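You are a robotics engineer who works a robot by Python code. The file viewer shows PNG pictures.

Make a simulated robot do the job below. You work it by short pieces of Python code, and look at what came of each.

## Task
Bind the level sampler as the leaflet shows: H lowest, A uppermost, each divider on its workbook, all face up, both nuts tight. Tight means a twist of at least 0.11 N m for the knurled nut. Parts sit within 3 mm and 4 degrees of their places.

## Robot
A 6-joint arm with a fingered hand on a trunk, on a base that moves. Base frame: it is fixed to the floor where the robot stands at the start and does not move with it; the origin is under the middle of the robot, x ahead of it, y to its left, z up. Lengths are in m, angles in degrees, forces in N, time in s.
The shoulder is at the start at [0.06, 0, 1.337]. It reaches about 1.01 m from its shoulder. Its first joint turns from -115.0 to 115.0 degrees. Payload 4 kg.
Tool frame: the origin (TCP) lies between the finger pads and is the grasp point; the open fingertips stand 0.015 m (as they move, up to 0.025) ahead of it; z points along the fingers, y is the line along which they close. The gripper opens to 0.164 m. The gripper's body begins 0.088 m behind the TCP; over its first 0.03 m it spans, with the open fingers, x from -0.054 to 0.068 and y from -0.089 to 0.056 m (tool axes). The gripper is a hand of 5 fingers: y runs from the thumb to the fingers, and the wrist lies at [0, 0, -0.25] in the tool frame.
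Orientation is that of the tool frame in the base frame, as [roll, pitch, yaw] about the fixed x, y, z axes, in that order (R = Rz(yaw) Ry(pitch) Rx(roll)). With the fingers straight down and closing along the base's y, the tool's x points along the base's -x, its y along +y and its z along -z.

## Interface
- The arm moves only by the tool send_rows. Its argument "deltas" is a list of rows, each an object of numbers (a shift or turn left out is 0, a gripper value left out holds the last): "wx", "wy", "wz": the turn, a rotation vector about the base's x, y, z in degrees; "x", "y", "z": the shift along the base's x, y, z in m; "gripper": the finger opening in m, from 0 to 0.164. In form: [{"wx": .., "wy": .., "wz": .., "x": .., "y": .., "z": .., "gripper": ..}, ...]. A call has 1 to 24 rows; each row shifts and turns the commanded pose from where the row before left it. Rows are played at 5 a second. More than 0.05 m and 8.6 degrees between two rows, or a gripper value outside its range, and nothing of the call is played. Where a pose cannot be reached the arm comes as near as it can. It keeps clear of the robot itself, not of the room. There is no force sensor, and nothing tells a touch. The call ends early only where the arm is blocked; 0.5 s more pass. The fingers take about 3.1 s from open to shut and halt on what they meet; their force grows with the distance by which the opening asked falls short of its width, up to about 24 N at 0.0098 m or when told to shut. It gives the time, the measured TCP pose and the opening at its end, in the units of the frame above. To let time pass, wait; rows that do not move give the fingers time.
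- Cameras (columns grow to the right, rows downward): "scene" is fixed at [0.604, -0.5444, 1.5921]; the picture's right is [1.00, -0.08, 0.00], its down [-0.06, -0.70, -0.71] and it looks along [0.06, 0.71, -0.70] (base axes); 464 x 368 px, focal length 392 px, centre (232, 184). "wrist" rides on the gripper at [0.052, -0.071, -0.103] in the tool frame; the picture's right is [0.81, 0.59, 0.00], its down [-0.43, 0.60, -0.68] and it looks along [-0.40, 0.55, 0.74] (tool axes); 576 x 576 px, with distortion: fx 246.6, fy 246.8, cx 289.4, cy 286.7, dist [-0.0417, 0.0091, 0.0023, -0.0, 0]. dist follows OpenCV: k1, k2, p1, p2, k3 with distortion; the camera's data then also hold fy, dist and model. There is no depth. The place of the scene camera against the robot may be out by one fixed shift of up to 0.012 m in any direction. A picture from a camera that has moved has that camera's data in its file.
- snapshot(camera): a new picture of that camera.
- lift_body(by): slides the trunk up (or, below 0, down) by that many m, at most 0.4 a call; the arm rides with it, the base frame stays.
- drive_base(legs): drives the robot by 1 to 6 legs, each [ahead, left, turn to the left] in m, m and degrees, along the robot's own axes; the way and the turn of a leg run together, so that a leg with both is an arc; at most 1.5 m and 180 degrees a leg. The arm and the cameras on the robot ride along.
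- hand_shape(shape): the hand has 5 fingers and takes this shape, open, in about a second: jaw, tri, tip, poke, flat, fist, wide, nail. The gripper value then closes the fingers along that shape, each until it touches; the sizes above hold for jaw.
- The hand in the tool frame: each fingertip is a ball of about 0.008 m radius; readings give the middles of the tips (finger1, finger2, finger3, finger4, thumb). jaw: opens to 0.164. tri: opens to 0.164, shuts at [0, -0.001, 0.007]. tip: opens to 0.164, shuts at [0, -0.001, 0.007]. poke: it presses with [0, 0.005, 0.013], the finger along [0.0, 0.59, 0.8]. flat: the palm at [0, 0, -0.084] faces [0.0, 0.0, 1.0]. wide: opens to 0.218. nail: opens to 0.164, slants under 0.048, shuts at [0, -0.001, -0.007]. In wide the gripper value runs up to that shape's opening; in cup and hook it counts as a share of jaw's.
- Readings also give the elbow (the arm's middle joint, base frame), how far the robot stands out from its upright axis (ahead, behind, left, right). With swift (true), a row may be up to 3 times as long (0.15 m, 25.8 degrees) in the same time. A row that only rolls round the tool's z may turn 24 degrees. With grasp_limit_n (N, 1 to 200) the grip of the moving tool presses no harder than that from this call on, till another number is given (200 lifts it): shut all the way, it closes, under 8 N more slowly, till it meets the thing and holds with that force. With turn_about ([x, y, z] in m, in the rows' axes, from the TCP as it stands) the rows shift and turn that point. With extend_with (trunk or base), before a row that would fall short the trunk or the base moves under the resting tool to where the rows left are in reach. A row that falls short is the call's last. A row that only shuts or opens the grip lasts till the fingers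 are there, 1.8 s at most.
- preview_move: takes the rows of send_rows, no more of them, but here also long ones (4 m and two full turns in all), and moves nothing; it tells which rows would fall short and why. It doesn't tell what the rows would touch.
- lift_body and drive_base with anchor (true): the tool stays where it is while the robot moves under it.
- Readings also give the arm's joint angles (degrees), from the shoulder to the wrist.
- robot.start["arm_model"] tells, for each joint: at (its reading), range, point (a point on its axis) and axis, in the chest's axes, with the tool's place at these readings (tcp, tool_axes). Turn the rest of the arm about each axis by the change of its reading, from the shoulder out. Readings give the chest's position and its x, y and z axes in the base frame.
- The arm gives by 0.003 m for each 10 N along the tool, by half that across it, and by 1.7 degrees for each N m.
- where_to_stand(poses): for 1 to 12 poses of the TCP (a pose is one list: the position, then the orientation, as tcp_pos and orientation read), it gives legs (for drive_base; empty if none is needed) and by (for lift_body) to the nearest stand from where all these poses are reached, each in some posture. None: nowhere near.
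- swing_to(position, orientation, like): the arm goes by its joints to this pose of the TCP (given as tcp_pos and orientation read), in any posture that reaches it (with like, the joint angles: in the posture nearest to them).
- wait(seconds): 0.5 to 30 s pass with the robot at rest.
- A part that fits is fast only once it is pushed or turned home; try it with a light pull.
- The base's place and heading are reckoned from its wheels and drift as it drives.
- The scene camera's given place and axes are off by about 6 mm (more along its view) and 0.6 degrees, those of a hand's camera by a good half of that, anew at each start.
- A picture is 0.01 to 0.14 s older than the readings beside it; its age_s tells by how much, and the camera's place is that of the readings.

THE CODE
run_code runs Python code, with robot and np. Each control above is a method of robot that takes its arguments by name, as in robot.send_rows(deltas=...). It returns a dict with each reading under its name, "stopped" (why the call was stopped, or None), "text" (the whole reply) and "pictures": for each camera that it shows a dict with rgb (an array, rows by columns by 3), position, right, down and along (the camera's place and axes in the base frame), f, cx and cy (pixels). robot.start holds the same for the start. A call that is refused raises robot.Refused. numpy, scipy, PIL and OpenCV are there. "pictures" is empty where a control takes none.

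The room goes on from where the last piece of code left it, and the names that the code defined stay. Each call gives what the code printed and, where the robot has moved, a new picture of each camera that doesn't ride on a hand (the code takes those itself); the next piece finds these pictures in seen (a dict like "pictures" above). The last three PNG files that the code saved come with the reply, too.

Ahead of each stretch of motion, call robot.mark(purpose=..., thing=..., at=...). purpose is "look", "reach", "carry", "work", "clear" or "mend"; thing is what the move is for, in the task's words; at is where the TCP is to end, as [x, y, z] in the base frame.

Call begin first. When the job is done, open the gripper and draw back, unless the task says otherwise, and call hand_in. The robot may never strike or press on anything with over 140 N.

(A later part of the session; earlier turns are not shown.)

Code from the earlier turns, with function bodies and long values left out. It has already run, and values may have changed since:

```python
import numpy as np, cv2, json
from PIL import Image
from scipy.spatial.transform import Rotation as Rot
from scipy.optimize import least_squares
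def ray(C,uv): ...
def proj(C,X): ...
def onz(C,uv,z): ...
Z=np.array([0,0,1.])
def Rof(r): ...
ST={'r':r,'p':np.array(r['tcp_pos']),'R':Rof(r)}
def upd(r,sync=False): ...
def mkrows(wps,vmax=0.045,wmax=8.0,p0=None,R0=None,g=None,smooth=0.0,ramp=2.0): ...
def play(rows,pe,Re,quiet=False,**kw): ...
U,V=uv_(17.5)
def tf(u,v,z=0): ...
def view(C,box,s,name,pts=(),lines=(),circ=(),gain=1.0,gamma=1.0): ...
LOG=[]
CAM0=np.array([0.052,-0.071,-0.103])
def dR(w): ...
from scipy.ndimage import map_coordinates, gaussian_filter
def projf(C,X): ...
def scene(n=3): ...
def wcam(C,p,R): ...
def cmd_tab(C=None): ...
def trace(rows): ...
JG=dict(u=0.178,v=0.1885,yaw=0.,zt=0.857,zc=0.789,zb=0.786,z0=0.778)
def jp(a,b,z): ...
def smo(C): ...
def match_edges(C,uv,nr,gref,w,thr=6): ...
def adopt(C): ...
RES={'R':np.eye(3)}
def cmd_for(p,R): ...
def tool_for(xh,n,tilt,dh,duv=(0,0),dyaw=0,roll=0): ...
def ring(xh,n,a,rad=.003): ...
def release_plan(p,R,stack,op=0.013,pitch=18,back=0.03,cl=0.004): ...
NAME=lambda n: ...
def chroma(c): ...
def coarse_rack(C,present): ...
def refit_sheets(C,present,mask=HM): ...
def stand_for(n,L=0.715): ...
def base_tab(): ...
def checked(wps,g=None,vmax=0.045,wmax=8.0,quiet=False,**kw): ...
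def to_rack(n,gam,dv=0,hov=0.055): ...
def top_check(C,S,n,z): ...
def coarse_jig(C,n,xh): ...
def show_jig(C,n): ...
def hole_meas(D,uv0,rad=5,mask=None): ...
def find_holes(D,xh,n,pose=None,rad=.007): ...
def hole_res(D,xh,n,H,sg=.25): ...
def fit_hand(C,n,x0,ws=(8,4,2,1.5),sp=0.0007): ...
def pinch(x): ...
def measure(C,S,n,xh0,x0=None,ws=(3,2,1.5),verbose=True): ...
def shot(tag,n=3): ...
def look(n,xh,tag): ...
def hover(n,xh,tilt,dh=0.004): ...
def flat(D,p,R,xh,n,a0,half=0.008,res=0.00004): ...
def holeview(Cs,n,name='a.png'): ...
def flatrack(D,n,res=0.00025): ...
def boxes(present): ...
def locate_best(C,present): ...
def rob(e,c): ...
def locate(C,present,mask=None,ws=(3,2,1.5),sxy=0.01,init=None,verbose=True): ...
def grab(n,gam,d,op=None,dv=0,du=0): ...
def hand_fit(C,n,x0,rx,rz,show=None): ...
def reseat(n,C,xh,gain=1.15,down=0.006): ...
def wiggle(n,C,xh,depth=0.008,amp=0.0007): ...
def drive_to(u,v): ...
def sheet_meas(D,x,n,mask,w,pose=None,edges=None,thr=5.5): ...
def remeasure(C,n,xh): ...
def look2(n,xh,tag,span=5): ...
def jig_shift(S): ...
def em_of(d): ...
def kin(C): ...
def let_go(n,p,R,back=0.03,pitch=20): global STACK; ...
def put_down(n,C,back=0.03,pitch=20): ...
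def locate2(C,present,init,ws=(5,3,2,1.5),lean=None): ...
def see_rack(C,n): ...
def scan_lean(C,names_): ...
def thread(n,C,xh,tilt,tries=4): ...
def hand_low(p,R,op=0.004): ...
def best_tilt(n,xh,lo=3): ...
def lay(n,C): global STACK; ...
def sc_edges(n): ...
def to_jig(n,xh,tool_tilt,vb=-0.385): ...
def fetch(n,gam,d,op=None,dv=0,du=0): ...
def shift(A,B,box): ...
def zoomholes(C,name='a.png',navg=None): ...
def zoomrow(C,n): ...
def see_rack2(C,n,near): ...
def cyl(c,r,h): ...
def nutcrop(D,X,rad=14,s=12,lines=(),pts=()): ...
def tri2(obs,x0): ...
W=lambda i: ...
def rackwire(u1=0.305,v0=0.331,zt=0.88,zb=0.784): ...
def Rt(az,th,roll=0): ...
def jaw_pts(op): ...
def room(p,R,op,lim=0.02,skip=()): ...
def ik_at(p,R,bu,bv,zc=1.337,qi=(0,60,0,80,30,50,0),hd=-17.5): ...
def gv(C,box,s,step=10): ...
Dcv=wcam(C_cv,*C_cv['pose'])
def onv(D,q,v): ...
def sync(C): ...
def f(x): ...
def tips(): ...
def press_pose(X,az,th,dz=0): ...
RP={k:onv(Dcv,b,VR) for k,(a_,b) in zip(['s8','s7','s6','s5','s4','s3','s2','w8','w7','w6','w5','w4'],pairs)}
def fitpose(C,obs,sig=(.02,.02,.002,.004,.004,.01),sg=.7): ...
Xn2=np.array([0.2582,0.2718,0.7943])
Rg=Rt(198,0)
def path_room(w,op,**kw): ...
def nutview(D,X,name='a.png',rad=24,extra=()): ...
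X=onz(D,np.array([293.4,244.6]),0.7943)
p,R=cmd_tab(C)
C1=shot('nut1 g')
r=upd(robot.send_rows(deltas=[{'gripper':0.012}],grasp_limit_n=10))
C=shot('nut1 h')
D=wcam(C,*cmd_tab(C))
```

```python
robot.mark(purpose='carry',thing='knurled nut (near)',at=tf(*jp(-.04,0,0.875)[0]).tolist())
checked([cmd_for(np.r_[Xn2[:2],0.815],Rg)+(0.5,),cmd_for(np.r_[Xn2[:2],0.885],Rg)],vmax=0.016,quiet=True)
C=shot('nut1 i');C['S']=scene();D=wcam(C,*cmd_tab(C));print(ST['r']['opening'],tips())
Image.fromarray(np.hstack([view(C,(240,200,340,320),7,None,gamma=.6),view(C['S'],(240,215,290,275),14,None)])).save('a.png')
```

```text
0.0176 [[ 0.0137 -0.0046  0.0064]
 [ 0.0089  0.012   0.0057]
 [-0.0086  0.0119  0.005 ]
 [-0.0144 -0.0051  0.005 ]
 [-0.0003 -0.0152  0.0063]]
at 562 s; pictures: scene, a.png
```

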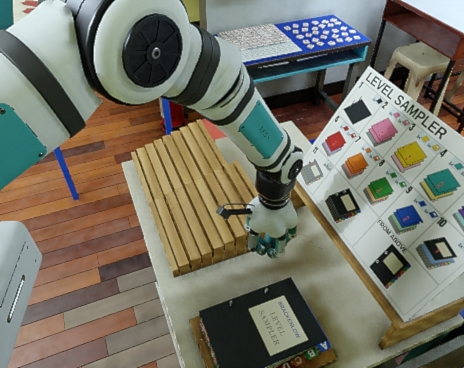

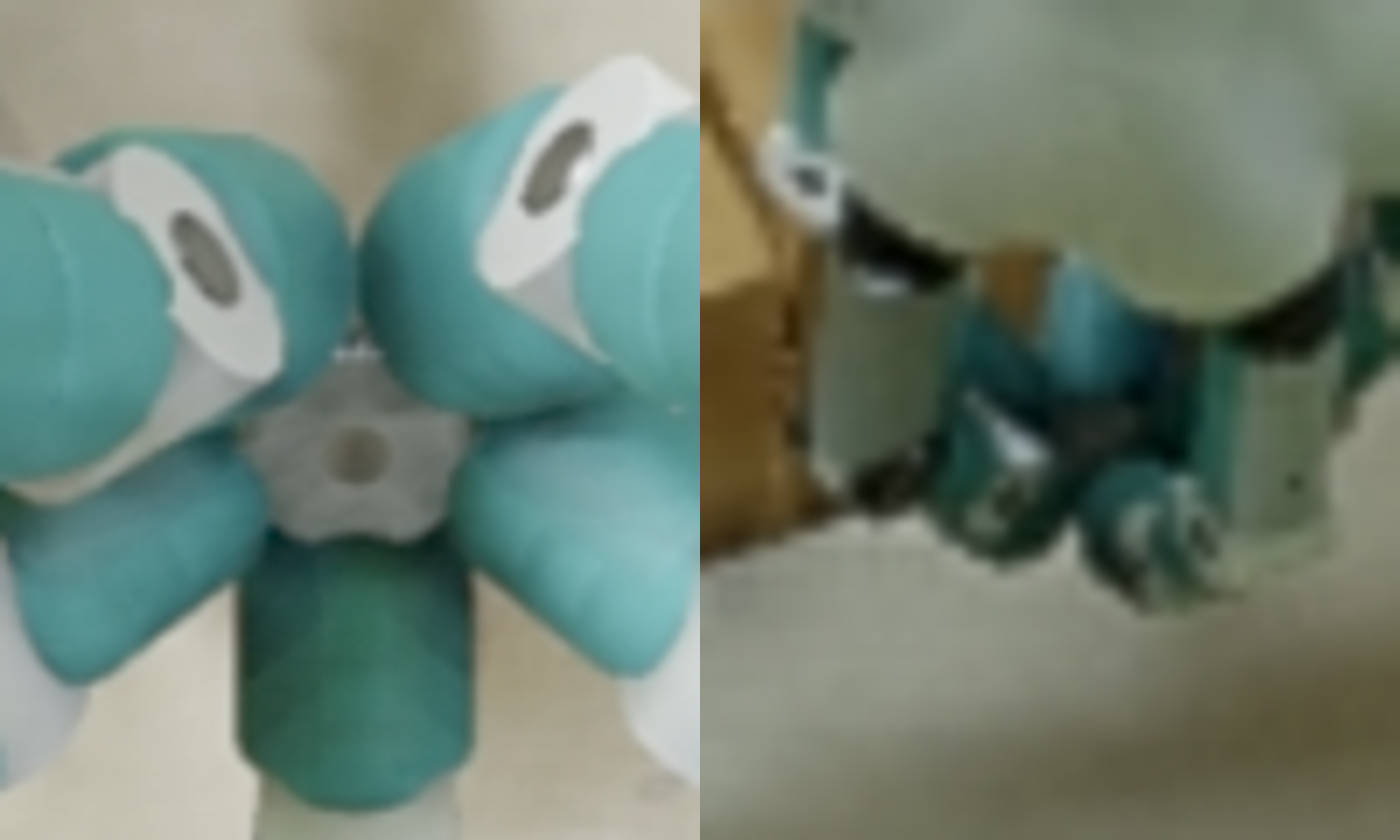

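```python
PR=jp(.04,0,JG['zt'])[0];PL=jp(-.04,0,JG['zt'])[0]
robot.mark(purpose='carry',thing='knurled nut (near)',at=tf(PR[0],PR[1],0.871).tolist())
AZP=285;Rp=Rt(AZP,0);cd=Rp@CAM0;cd[2]=0;cd/=np.linalg.norm(cd)
pre=np.r_[PR[:2],0.881]-0.033*cd;print(pre,path_room([(pre,Rp)],0.017,vmax=.02,wmax=15))
rows,pe,Re=mkrows([cmd_for(pre,Rp)],0.02,8.0);print(trace(rows)[-1],len(rows))
checked([cmd_for(pre,Rp)],vmax=0.02,wmax=8.3,quiet=True)
C=shot('post1 a');C['S']=scene();D=wcam(C,*cmd_tab(C));print(ST['r']['opening'],tips(),np.round((np.array(ST['r']['tcp_pos'])-ST['p'])*1e3,1),np.round(np.degrees(Rot.from_matrix(Rof(ST['r'])@ST['R'].T).as_rotvec()),2))
view(D,(0,0,576,400),2.2,'a.png',pts=[PR[None],PL[None]],lines=[jp([-.105,.105,.105,-.105,-.105],[.012,.012,-.136,-.136,.012],0.85)]);
```

```text
[0.2288 0.2187 0.881 ] {'stack': ('th', 16.1)}
[-38  63  89   0  28 -85] 13
0.0171 [[ 0.0137 -0.0046  0.0064]
 [ 0.0089  0.012   0.0057]
 [-0.0091  0.0135  0.0053]
 [-0.0141 -0.0048  0.0053]
 [-0.0003 -0.0152  0.0063]] [-1.3  1.4 -0.6] [-0.25  0.19 -0.16]
at 565 s; pictures: scene, a.png
```

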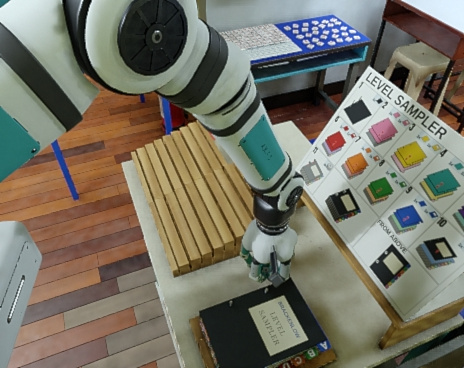

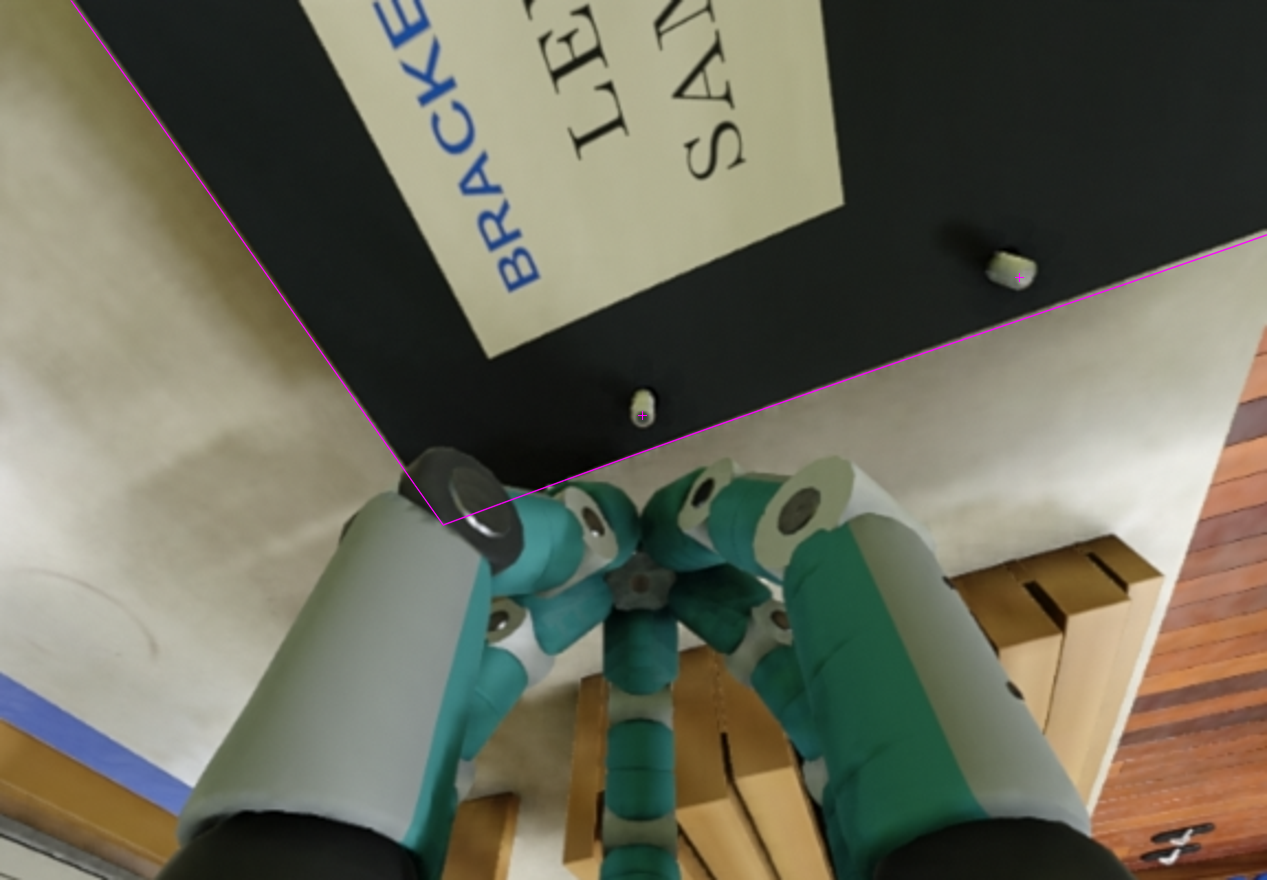

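```python
def postview(D,P,rad=14,s=22,zc=0.85):
    c=np.round(proj(D,(P-[0,0,.004])[None])[0]).astype(int);box=(c[0]-rad,c[1]-rad,c[0]+rad,c[1]+rad)
    return np.hstack([gv(D,box,s,5),view(D,box,s,None,lines=cyl(np.r_[P[:2],zc],.0025,P[2]-zc))])
Image.fromarray(np.vstack([postview(D,PR),postview(D,PL,16,19.25)])).save('a.png')
Image.fromarray(view(C,(260,235,320,295),14,None,gamma=.6)).save('b.png')
```

```text
at 565 s; pictures: a.png, b.png
```

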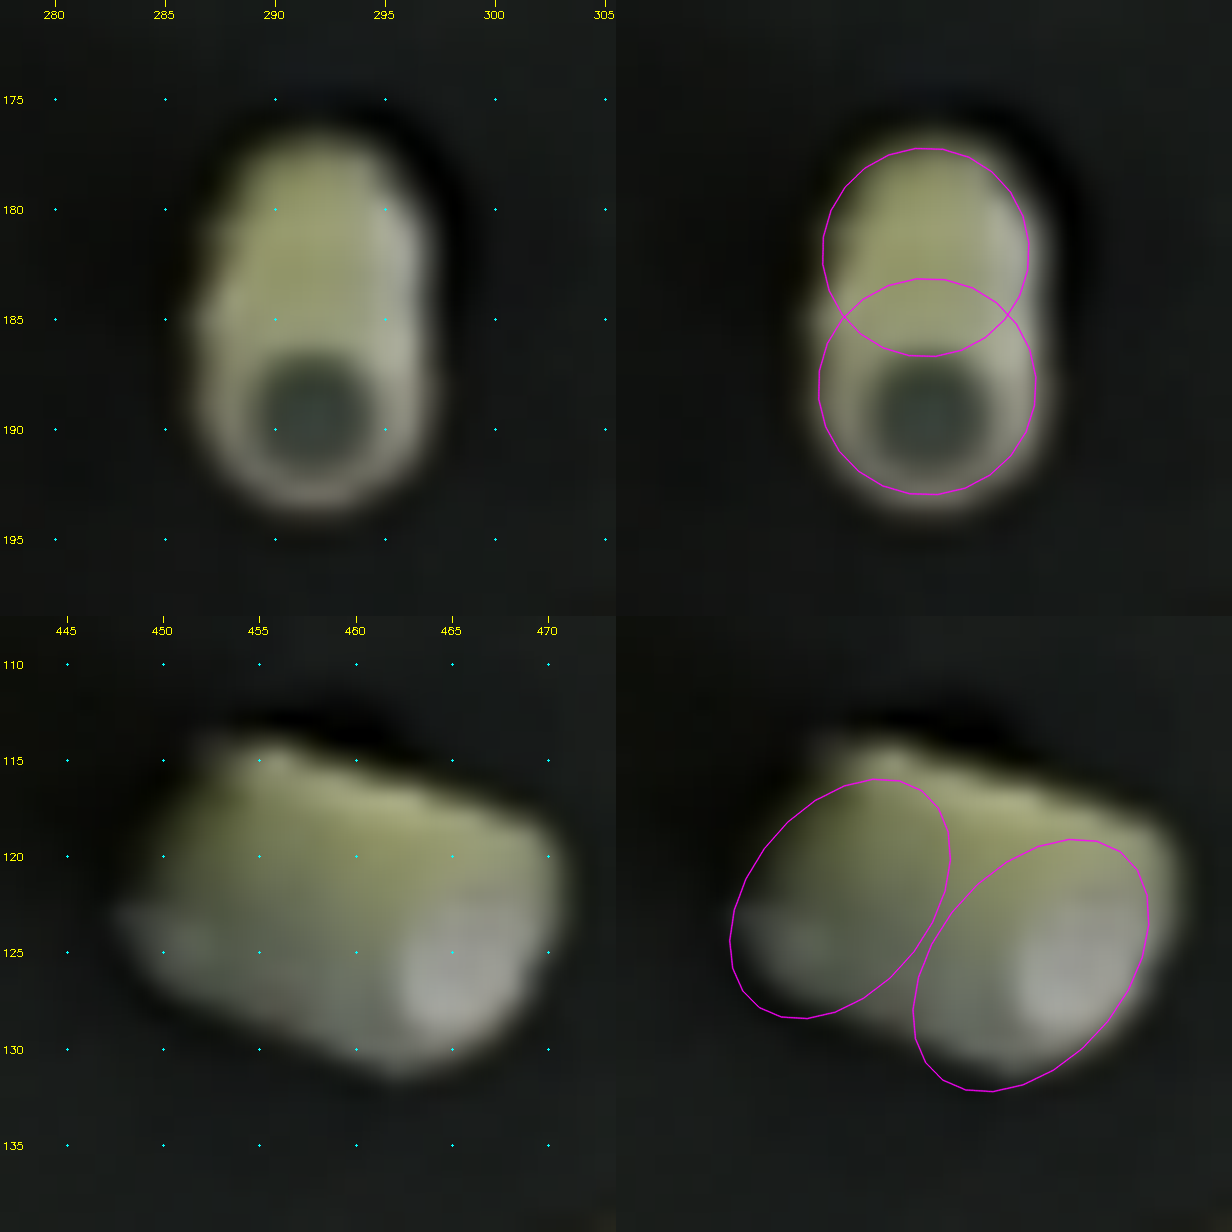

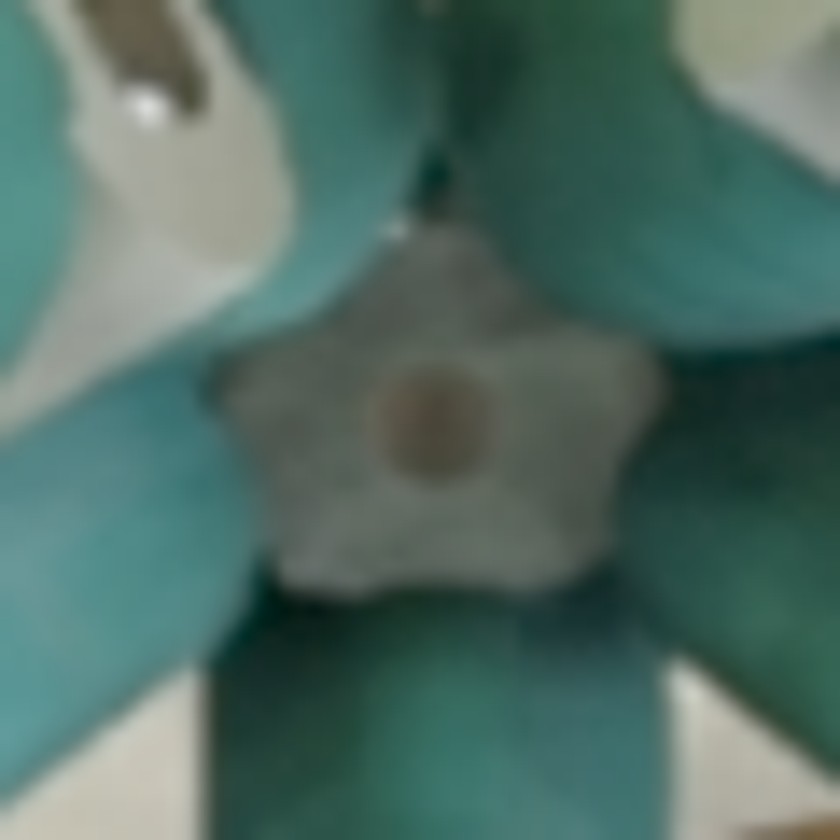

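```python
ZT=0.8595;PRt=np.r_[PR[:2],ZT];PLt=np.r_[PL[:2],ZT]
x=fitpose(C,[(PRt,(291.7,189.3)),(PLt,(465.6,125.6))],sig=(.02,.02,.004,.002,.002,.02),sg=.25)
D=wcam(C,*C['pose']);C_ref=C
print('post base z',onv(D,(292,181.4),PR[1]))
ZC=0.850
def edgelets2(C,D,poly,z,thr=12):
    im=255*(smo(C)['sm']/255)**1.5
    gx=np.stack([cv2.Sobel(im[...,c],cv2.CV_64F,1,0)/8 for c in range(3)],-1);gy=np.stack([cv2.Sobel(im[...,c],cv2.CV_64F,0,1)/8 for c in range(3)],-1)
    a,b,c=[gaussian_filter(t.sum(2),1.0) for t in(gx*gx,gx*gy,gy*gy)];th=.5*np.arctan2(2*b,a-c);coh=np.hypot(a-c,2*b)/(a+c+1e-6)
    mag=np.sqrt((gx**2+gy**2).sum(2)/3);m=(cv2.fillPoly(np.zeros((576,576),np.uint8),[np.array(poly,np.int32)],1)>0)&(mag>thr)&(coh>.9)
    ys,xs_=np.nonzero(m);uv=np.stack([xs_,ys],1).astype(float);nr=np.stack([np.cos(th[m]),np.sin(th[m])],1)
    g=gx[m]*nr[:,:1]+gy[m]*nr[:,1:];g/=np.linalg.norm(g,axis=1)[:,None]
    off,ok=match_edges(C,uv,nr,g,1.5,thr*.7);ok&=np.abs(off)<.4;uv=(uv+off[:,None]*nr)[ok];nr=nr[ok];g=g[ok];tg=np.stack([nr[:,1],-nr[:,0]],1)
    return np.array([onz(D,q,z) for q in uv]),np.array([onz(D,q,z) for q in uv+tg]),g
E2=edgelets2(C,D,[(20,4),(572,4),(572,112),(300,207),(180,207)],ZC)
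k=np.min([np.linalg.norm(E2[0][:,:2]-P[:2],axis=1) for P in(PR,PL)],0)>0.009;E2=tuple(e[k] for e in E2);print(len(E2[0]))
print('label corners',[np.round(onz(D,np.array(q)/2.2-.27,ZC),4) for q in((489,358),(845,205))],[np.round(onz(Dcv,np.array(q),ZC),4) for q in((341.2,107.6),(265.8,171.7))])
def handmask(op_poly=None):
    m=np.zeros((576,576),np.uint8);cv2.fillPoly(m,[np.array([(178,182),(395,182),(575,500),(575,575),(0,575),(0,460),(60,360)],np.int32)],1);return m>0
HMJ=handmask()
def cover_fit(C,ws=(6,4,2.5,1.5,1.5),x0=None,tilt=.003,quiet=False):
    smo(C);p0,R0=cmd_tab(C);x=np.zeros(6) if x0 is None else np.array(x0,float)
    for w in ws:
        D=wcam(C,p0+x[:3],dR(x[3:6])@R0);uv=projf(D,E2[0]);tg=projf(D,E2[1])-uv;tg/=np.linalg.norm(tg,axis=1)[:,None];nr=np.stack([-tg[:,1],tg[:,0]],1)
        fr=((E2[0]-D['position'])@D['along'])/np.linalg.norm(E2[0]-D['position'],axis=1)>.55
        ii=np.clip(np.round(uv).astype(int),0,575);off,ok=match_edges(C,uv,nr,E2[2],w);ok&=fr&~HMJ[ii[:,1],ii[:,0]]&(uv.min(1)>5)&(uv.max(1)<570)
        X,ue,ne=E2[0][ok],(uv+off[:,None]*nr)[ok],nr[ok]
        so=least_squares(lambda x:np.r_[((projf(wcam(C,p0+x[:3],dR(x[3:6])@R0),X)-ue)*ne).sum(1)/1.5,x/[.02,.02,.004,tilt,tilt,.02]],x,loss='cauchy',f_scale=max(.4,w/6),x_scale=.01);x=so.x
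    C['pose']=(p0+x[:3],dR(x[3:6])@R0);C['x']=x
    if not quiet: print('cover fit',ok.sum(),'med',round(float(np.median(np.abs(so.fun[:-6])))*1.5,2),'mm',np.round(x[:3]*1e3,2),'deg',np.round(np.degrees(x[3:6]),2))
    return x
CAZ=np.array([CAM0[0],CAM0[1],0])/np.hypot(*CAM0[:2])
def nut_in_tool(C,q):
    o,d=ray(wcam(C,np.zeros(3),np.eye(3)),np.array(q,float));return o-d*(o@CAZ)/(d@CAZ)
NT=nut_in_tool(C,(290.6,264.9));print('nut top in tool',NT)
adopt(C);RES['R']=np.eye(3)
def over(P,R,h): # tool pose with the nut's underside h over the tip
    return np.r_[P[:2],ZT+h]-R@(NT+[0,0,0.01]),R
t1=over(PR,Rp,0.005);print(t1[0],C['pose'][0])
checked([cmd_for(t1[0]+[0,0,0.003]-0.006*cd,Rp),cmd_for(*over(PR,Rp,0.003))+(.5,)],vmax=0.01,quiet=True)
C=shot('post1 b');cover_fit(C);p,R=C['pose'];print('nut underside - tip mm',np.round((p+R@(NT+[0,0,.01])-PRt)*1e3,2))
view(wcam(C,p,R),(0,0,576,400),2.2,'a.png',pts=[E2[0][::12],PRt[None]]);
```

```text
pose off [ 0.2  0.1 -1.1] [ 0.   -0.   -0.17] res [ 0. -0. -0.  0.]
post base z [0.2167 0.1879 0.8485]
1417
label corners [array([0.2459, 0.1658, 0.85  ]), array([0.1662, 0.166 , 0.85  ])] [array([0.2463, 0.1642, 0.85  ]), array([0.1665, 0.1645, 0.85  ])]
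nut top in tool [-0.0002 -0.0002  0.0018]
[0.2166 0.188  0.8763] [0.229  0.2188 0.8799]
cover fit 983 med 0.06 mm [-0.03  0.56 -0.31] deg [ 0.21 -0.04  0.15]
nut underside - tip mm [-0.02  0.6   2.69]
at 566 s; pictures: scene, a.png
```

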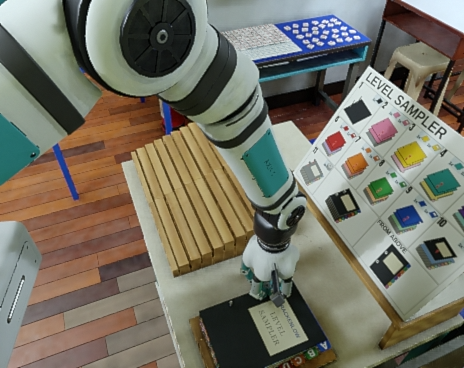

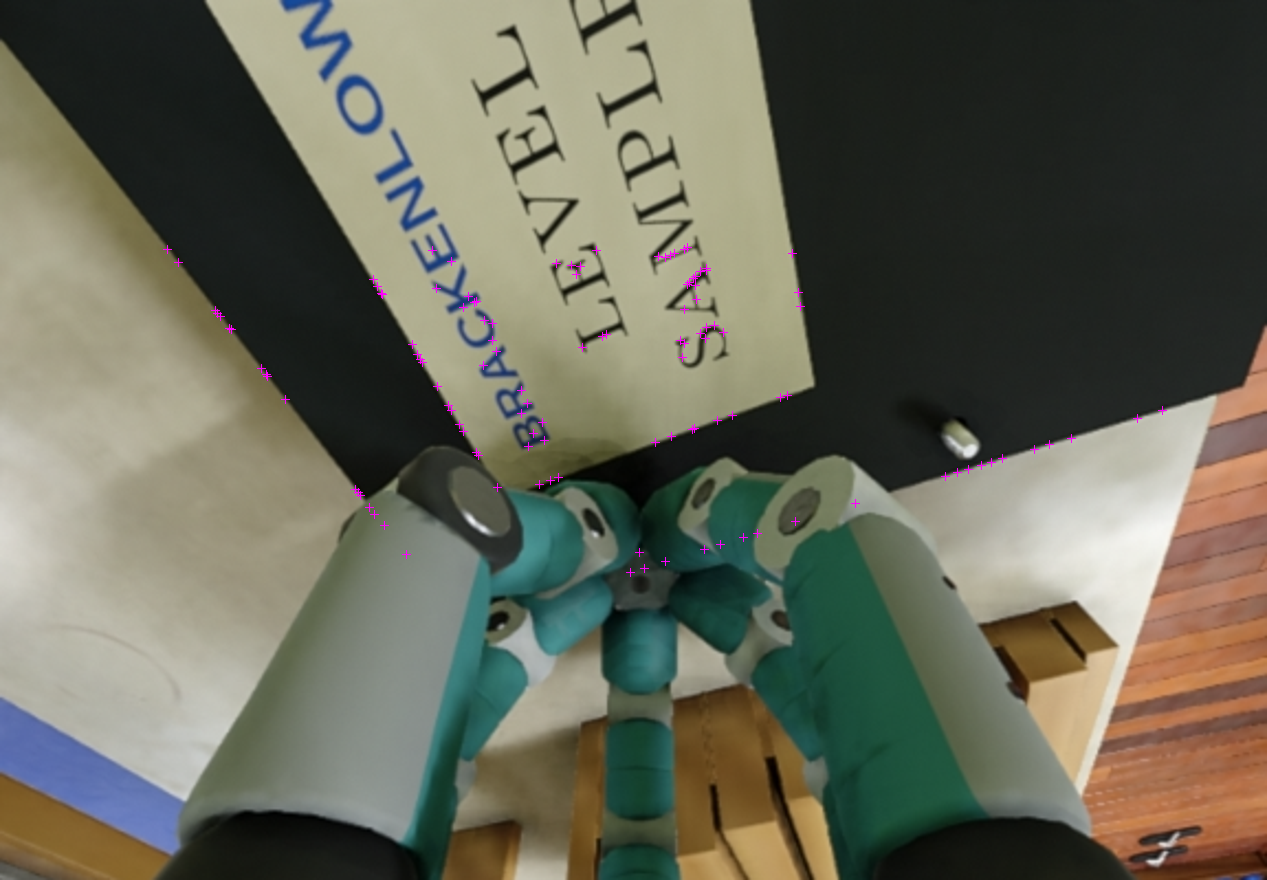

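```python
D=wcam(C,*C['pose']);E3=edgelets2(C,D,[(4,4),(572,4),(572,190),(400,200),(380,182),(120,182)],ZC)
k=(np.min([np.linalg.norm(E3[0][:,:2]-P[:2],axis=1) for P in(PR,PL)],0)>0.009)&(E3[0][:,1]<E2[0][:,1].min()+.012)&(E3[0][:,0]>.075)|((E3[0][:,0]<E2[0][:,0].min())&(E3[0][:,0]>.07)&(np.abs(E3[0][:,1]-.2)<.003))
E2=tuple(np.concatenate([a,b[k]]) for a,b in zip(E2,E3));print(len(E2[0]))
adopt(C);RES['R']=np.eye(3)
def nutpix(C,q0=(290.6,264.9),rad=9):
    im=gaussian_filter(C['rgb'].mean(2),.6);best=None;t=np.linspace(0,2*np.pi,24,endpoint=False)
    for dx in np.arange(-rad,rad+.01,.25):
        for dy in np.arange(-rad,rad+.01,.25):
            f=lambda r:map_coordinates(im,[q0[1]+dy+.8*r*np.sin(t),q0[0]+dx+r*np.cos(t)],order=1)
            d=f(6.3)-f(3.3);s=d.mean()-.5*d.std()
            if best is None or s>best[0]: best=(s,q0[0]+dx,q0[1]+dy)
    return np.array(best[1:]),round(best[0],1)
def status(tag,P,q0=(290.6,264.9)):
    C=shot(tag);cover_fit(C);p,R=C['pose'];q,s=nutpix(C,q0,6);D=wcam(C,p,R);o,d=ray(D,q);a=(R@CAZ)*[1,1,0];X=o+d*((P-o)@a)/(d@a)
    print(tag,'tool-post mm',np.round((p-np.r_[P[:2],ZT])*1e3,2),'nut px',q,s,'in tool z',round(nut_in_tool(C,q)[2]*1e3,2),'nut top over tip',round((X[2]-ZT)*1e3,2),'side',round(float(np.cross(a,X-P)[2])*1e3,2),'op',ST['r']['opening'],'q7',ST['r']['joint angles'][6]);C['q']=q;C['top']=X[2]
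    return C
print(nutpix(C))
checked([cmd_for(*over(PR,Rp,0.0008)),cmd_for(*over(PR,Rp,-0.0035))],vmax=0.002,quiet=True)
C=status('post1 c',PR);print(tips());Image.fromarray(np.hstack([view(l,(250,215,330,305),8,None,gamma=.6) for l in LOG[-2:]])).save('a.png')
```

```text
2005
(array([290.85, 265.15]), np.float64(19.8))
cover fit 1524 med 0.06 mm [-0.58 -0.93  0.21] deg [ 0.17 -0.02  0.13]
post1 c tool-post mm [-0.84 -0.83  8.49] nut px [290.6 264.9] 19.2 in tool z 1.77 nut top over tip 5.32 side -0.21 op 0.0177 q7 -87.8
[[ 0.0137 -0.0046  0.0064]
 [ 0.0089  0.012   0.0057]
 [-0.0086  0.0125  0.0059]
 [-0.0148 -0.004   0.0059]
 [-0.0003 -0.0152  0.0063]]
at 568 s; pictures: scene, a.png
```

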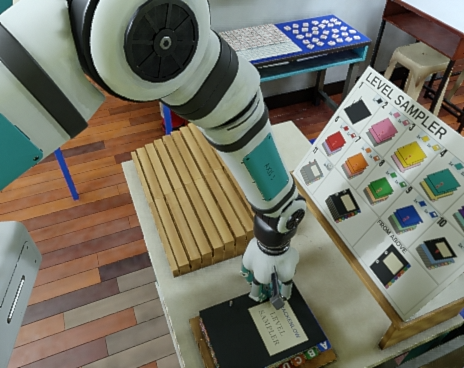

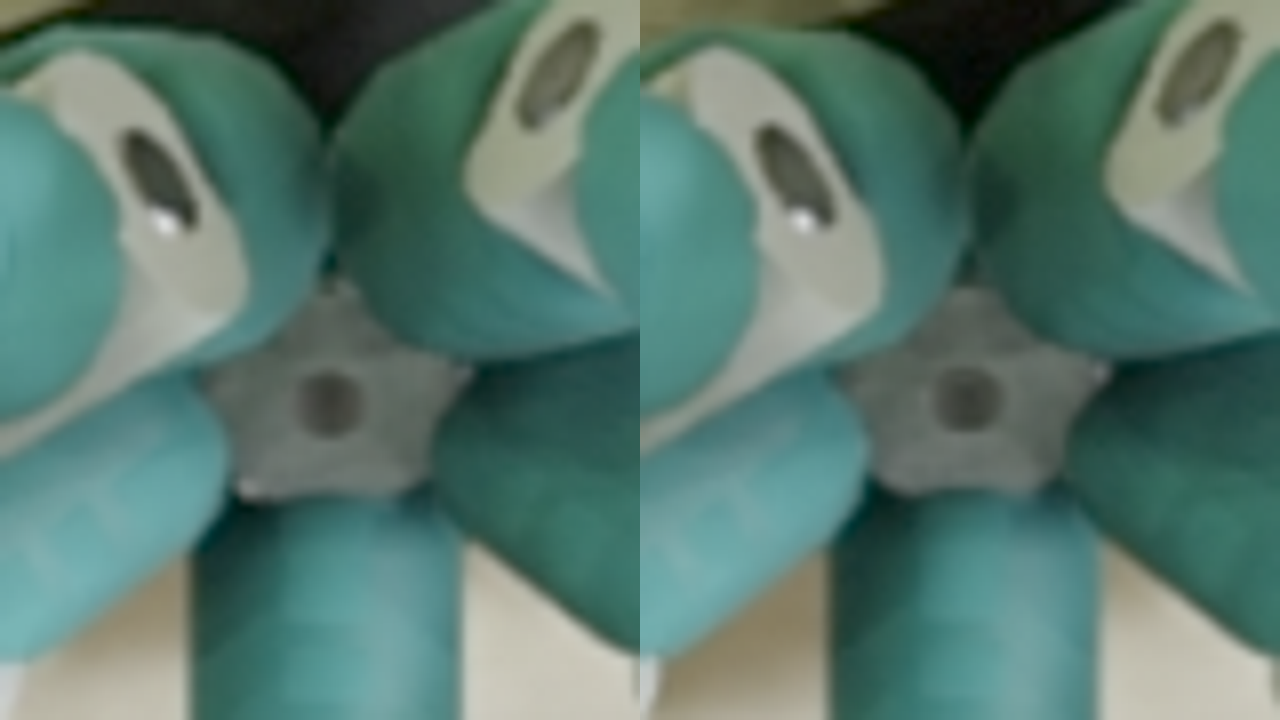

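```python
robot.mark(purpose='work',thing='knurled nut (near)',at=tf(PR[0],PR[1],0.866).tolist())
checked([(ST['p']+0.0003*U+0.0002*V-Z*0.002,None)],vmax=0.002,quiet=True)
C=status('post1 d',PR);print(tips());Image.fromarray(np.hstack([view(l,(250,215,330,305),8,None,gamma=.6) for l in LOG[-2:]])).save('a.png')
```

```text
cover fit 1523 med 0.06 mm [-0.56 -1.05  1.51] deg [0.17 0.01 0.14]
post1 d tool-post mm [-0.52 -0.75  7.78] nut px [291.1 264.9] 23.1 in tool z 1.78 nut top over tip 4.86 side -0.21 op 0.0177 q7 -87.8
[[ 0.0137 -0.0046  0.0064]
 [ 0.0089  0.012   0.0057]
 [-0.0086  0.0125  0.0059]
 [-0.0144 -0.0049  0.0051]
 [-0.0003 -0.0152  0.0063]]
at 568 s; pictures: scene, a.png
```

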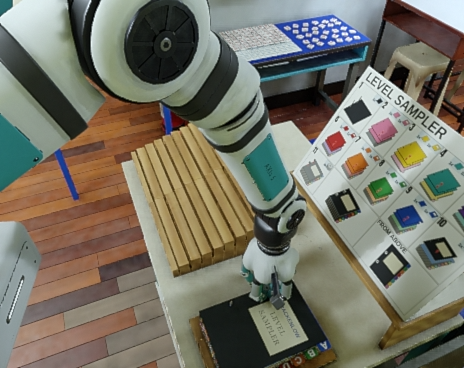

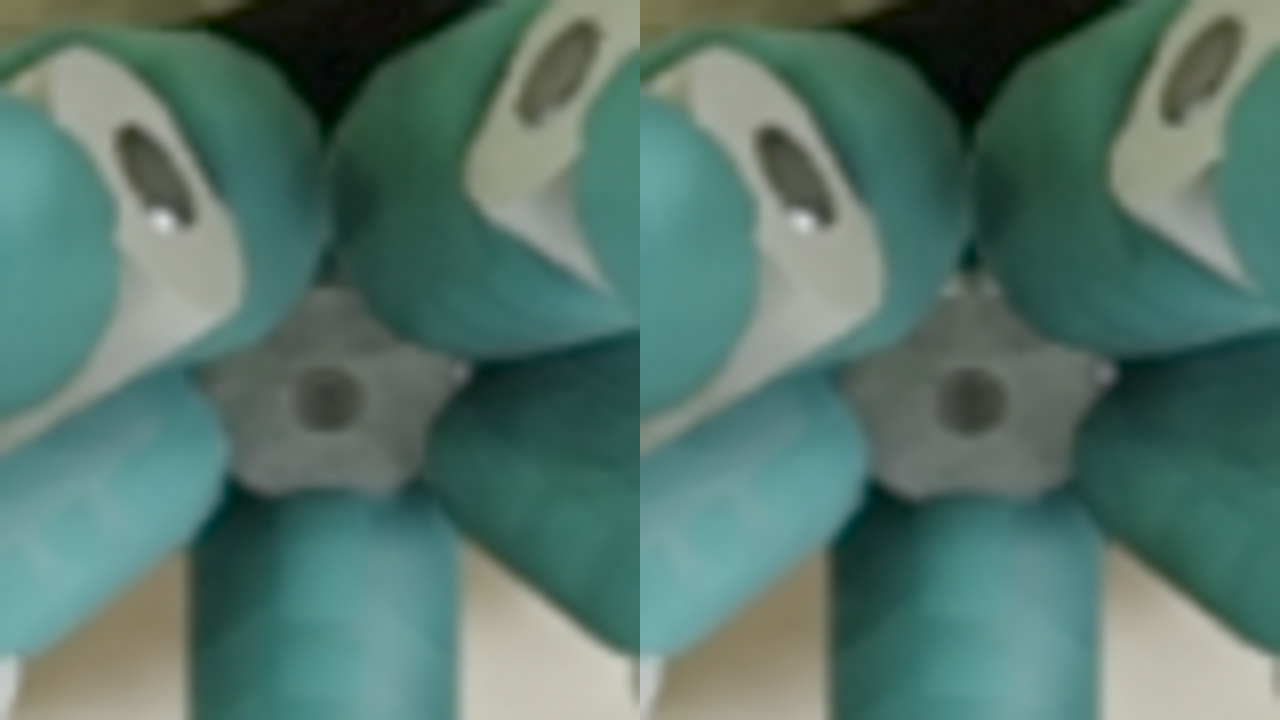

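```python
def roll_rows(deg,step=23.5,ease=True):
    n=int(np.ceil(abs(deg)/step+(1 if ease else 0)));w=np.ones(n)
    if ease and n>2: w[0]=w[-1]=.5
    w=w/w.sum()*deg;z=ST['R'][:,2];return [dict(wx=float(a*z[0]),wy=float(a*z[1]),wz=float(a*z[2])) for a in w]
def roll(deg,pre=(),post=(),step=23.5,**kw):
    rows=list(pre)+roll_rows(deg,step)+list(post);d=sum((np.array([w.get(k,0) for k in 'xyz']) for w in rows),np.zeros(3))
    r=play(rows,ST['p']+d,dR(np.radians(deg)*ST['R'][:,2])@ST['R'],quiet=True,**kw);assert not r['stopped'];return r
def q7(): return ST['r']['joint angles'][6]
print(robot.preview_move(deltas=roll_rows(164-q7()))['text'][:200])
roll(164-q7())
C=status('post1 e',PR);print(tips(),np.round(np.degrees(Rot.from_matrix(Rof(ST['r'])@ST['R'].T).as_rotvec()),2))
Image.fromarray(np.hstack([view(l,(250,215,330,305),8,None,gamma=.6) for l in LOG[-2:]])).save('a.png');view(wcam(C,*C['pose']),(0,0,576,400),2,'b.png',pts=[E2[0][::12]]);
```

```text
every row is in reach
fingertips at the last pose, as now bent (base frame): [[0.726, -0.103, 0.856], [0.712, -0.114, 0.856], [0.698, -0.103, 0.856], [0.704, -0.087, 0.857], [0.721, -0.087, 0.856]]
cover fit 710 med 0.28 mm [-3.22 -5.96 -8.68] deg [-2.56  5.08  0.43]
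post1 e tool-post mm [-3.18 -5.66 -2.41] nut px [290.85 265.15] 49.3 in tool z 1.56 nut top over tip -0.64 side -5.5 op 0.0177 q7 164.7
[[ 0.0137 -0.0046  0.0064]
 [ 0.0089  0.012   0.0057]
 [-0.0086  0.0125  0.0059]
 [-0.0155 -0.0047  0.0054]
 [-0.0004 -0.0154  0.005 ]] [-0.02  0.14  0.11]
at 571 s; pictures: scene, a.png, b.png
```

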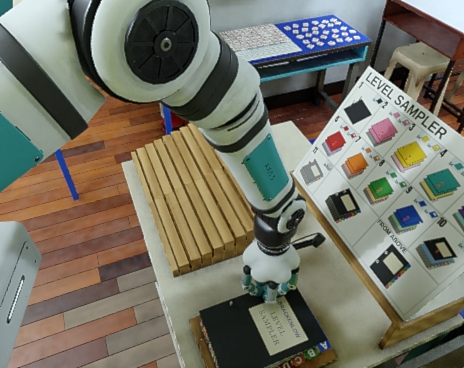

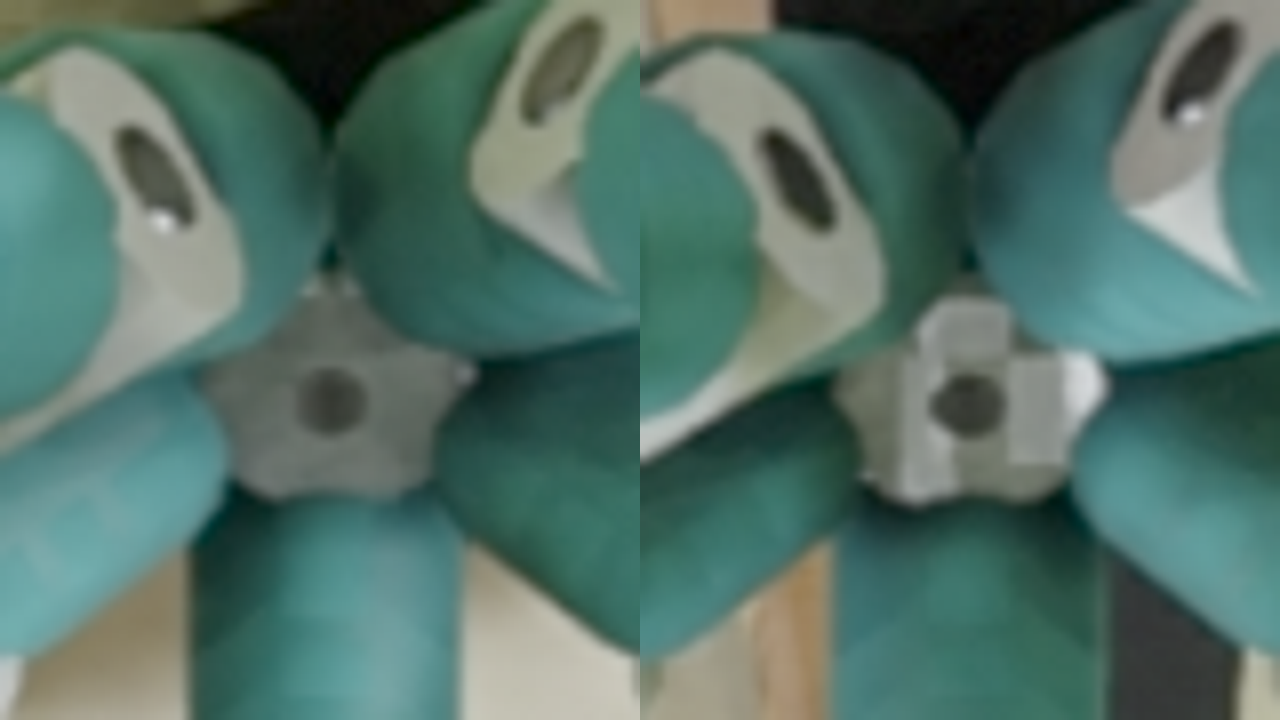

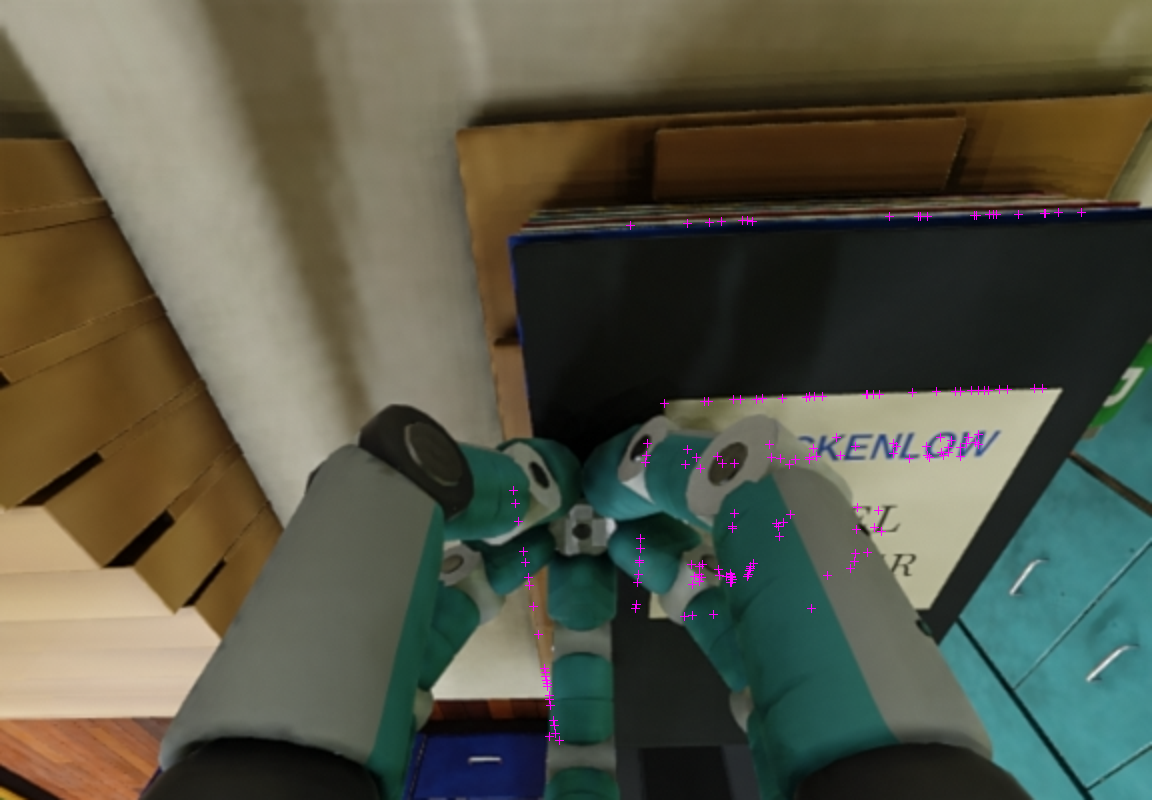

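```python
E2all=E2;k=(E2[0][:,0]>.163)&(E2[0][:,0]<.249)&(E2[0][:,1]<.169);E2=tuple(e[k] for e in E2all);print(len(E2[0]))
x=cover_fit(C,ws=(4,3,2,1.5,1.5),tilt=.002);print((C['pose'][0]-PRt)*1e3)
view(wcam(C,*C['pose']),(250,100,576,350),3.5,'b.png',pts=[E2[0][::8]]);
for l in LOG[-4:]: print(l['tag'],l['r']['tcp_pos'],np.round(l['cmd'][0],4))
```

```text
1490
cover fit 514 med 0.13 mm [ 0.9  -0.82  0.72] deg [-0.01  0.01 -0.22]
[ 0.933  -0.5145  6.9906]
post1 b [0.7123, -0.0986, 0.8704] [ 0.7128 -0.1001  0.8708]
post1 c [0.7117, -0.1, 0.8643] [ 0.713  -0.1006  0.8646]
post1 d [0.7119, -0.0997, 0.864] [ 0.7133 -0.1003  0.8626]
post1 e [0.7113, -0.0992, 0.8635] [ 0.7133 -0.1003  0.8626]
at 571 s; pictures: b.png
```

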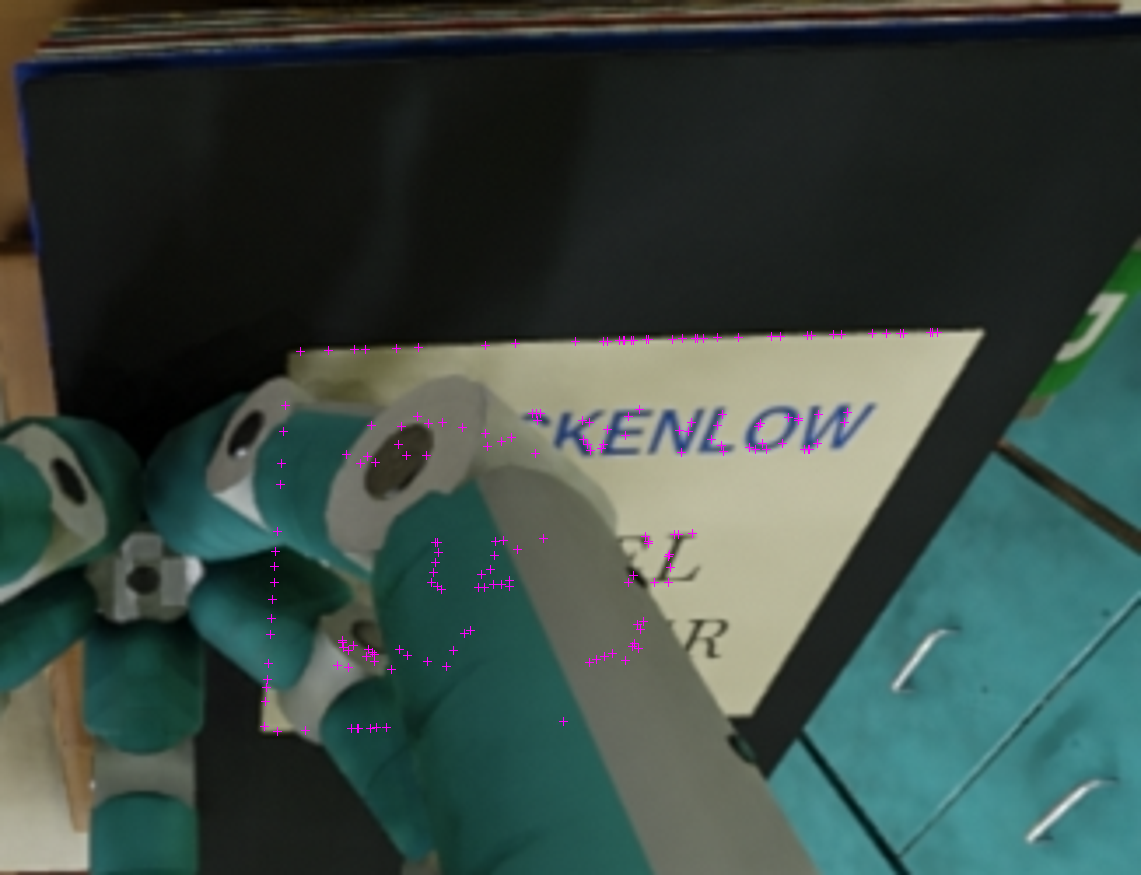

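```python
def status(tag,P,q0=None,rad=7):
    C=shot(tag);cover_fit(C,ws=(4,3,2,1.5,1.5),tilt=.002,quiet=True);p,R=C['pose'];D=wcam(C,p,R)
    q,s=nutpix(C,(290.6,263) if q0 is None else q0,rad);o,d=ray(D,q);a=(R@CAZ)*[1,1,0];X=o+d*((P-o)@a)/(d@a)
    print(tag,'tool-post mm',np.round((p-np.r_[P[:2],ZT])*1e3,2),'dev z',round(C['x'][2]*1e3,2),'nut px',q,s,'nut top over tip',round((X[2]-ZT)*1e3,2),'side',round(float(np.cross(a,X-P)[2])*1e3,2),'op',ST['r']['opening'],'q7',ST['r']['joint angles'][6],'t',ST['r']['time_s']);C['q']=q;C['top']=X[2]
    return C
roll(-164-q7(),pre=[{'gripper':0.027}])
C=status('post1 f',PR);print(tips())
Image.fromarray(np.hstack([view(C,(240,210,340,310),7,None,gamma=.7),view(wcam(C,*C['pose']),(240,210,340,310),7,None,gamma=.7,lines=cyl(np.r_[PR[:2],C['top']-.01],.01,.01))])).save('a.png');view(wcam(C,*C['pose']),(0,0,576,400),2,'b.png',pts=[E2[0][::12]]);
```

```text
post1 f tool-post mm [ 0.44 -0.54  5.42] dev z -0.85 nut px [291.6 265.5] 149.2 nut top over tip 3.28 side -0.48 op 0.0267 q7 -163.8 t 575.7
[[ 0.02   -0.0061  0.0075]
 [ 0.0132  0.0165  0.0059]
 [-0.0119  0.0162  0.0064]
 [-0.0197 -0.0062  0.0073]
 [-0.0008 -0.022   0.0071]]
at 576 s; pictures: scene, a.png, b.png
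```

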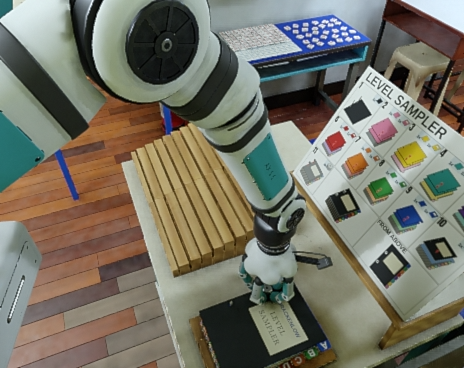

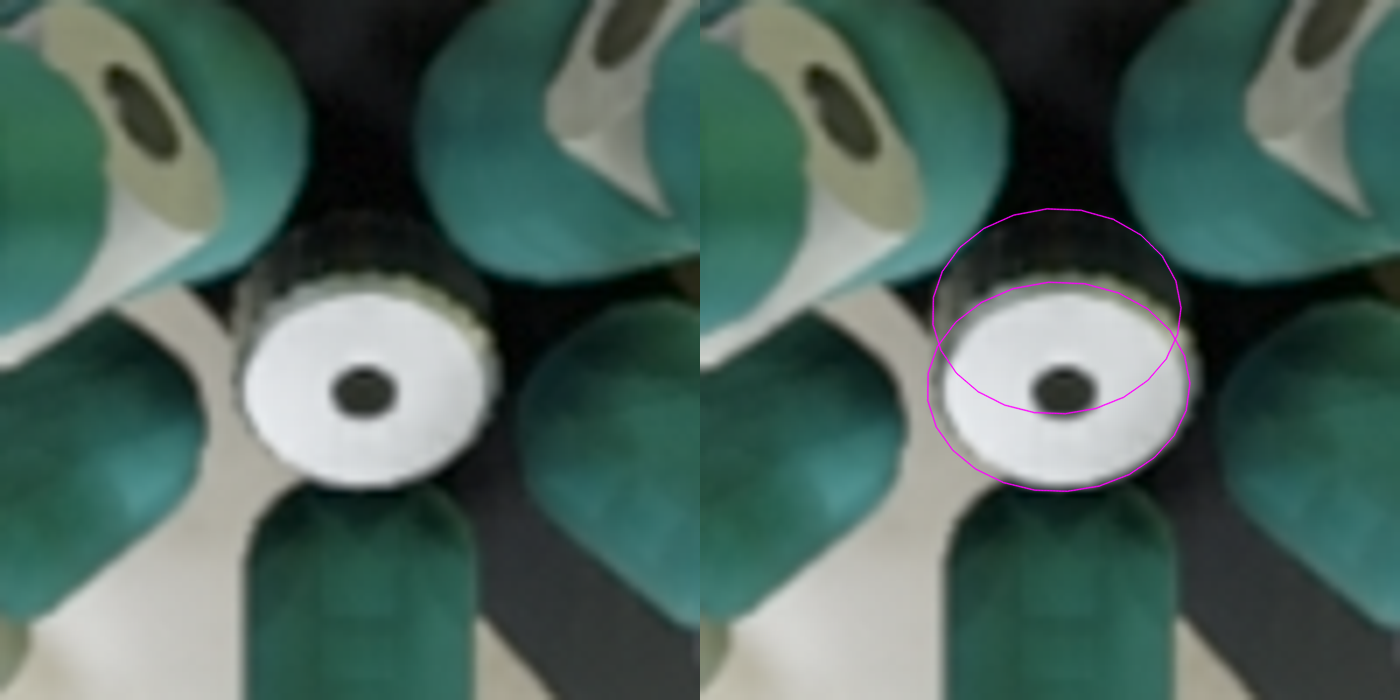

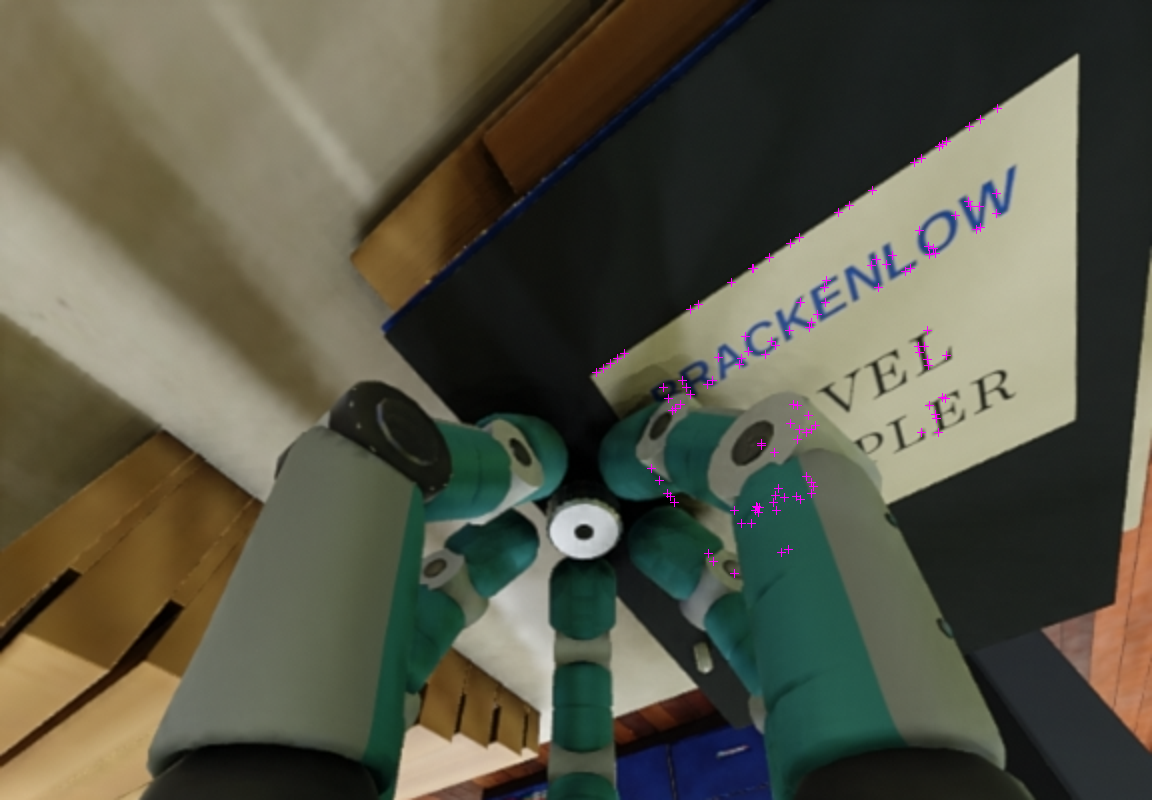

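```python
def stroke(P,tag,lim=10,pre=(),g=0.012):
    roll(164-q7(),pre=list(pre)+[{'gripper':g}],grasp_limit_n=lim)
    Cg=shot(tag+' end');Cg['T']=tips();dev=np.degrees(Rot.from_matrix(ST['R'].T@Rof(ST['r'])).as_rotvec())
    az=np.degrees(np.arctan2(Cg['T'][:,1],Cg['T'][:,0]));tw=(az-np.array([-18,54,126,198,-90])+180)%360-180
    print('  end: op',ST['r']['opening'],'q7',q7(),'roll lag',round(dev[2],2),'tip twist',np.round(tw,1),'r',np.round(np.hypot(*Cg['T'][:,:2].T)*1e3,1),'z',np.round(Cg['T'][:,2]*1e3,1),'tcp z',ST['r']['tcp_pos'][2])
    return Cg
def back(P,tag,to=-164):
    roll(to-q7(),pre=[{'gripper':0.027}]);return status(tag,P)
Cg=stroke(PR,'post1 s2');C=back(PR,'post1 g')
Image.fromarray(np.hstack([view(l,(245,215,335,305),5,None,gamma=.7) for l in LOG[-3:]])).save('a.png')
```

```text
end: op 0.0162 q7 163.8 roll lag -0.21 tip twist [ 2.4 -4.4  0.7  0.6  3.2] r [13.4 14.  13.2 12.6 14.1] z [5.6 4.9 5.7 6.3 4.9] tcp z 0.8616
post1 g tool-post mm [0.19 0.03 5.14] dev z -1.14 nut px [291.6  264.75] 144.5 nut top over tip 3.03 side -0.14 op 0.0274 q7 -163.0 t 584.6
at 585 s; pictures: scene, a.png
```

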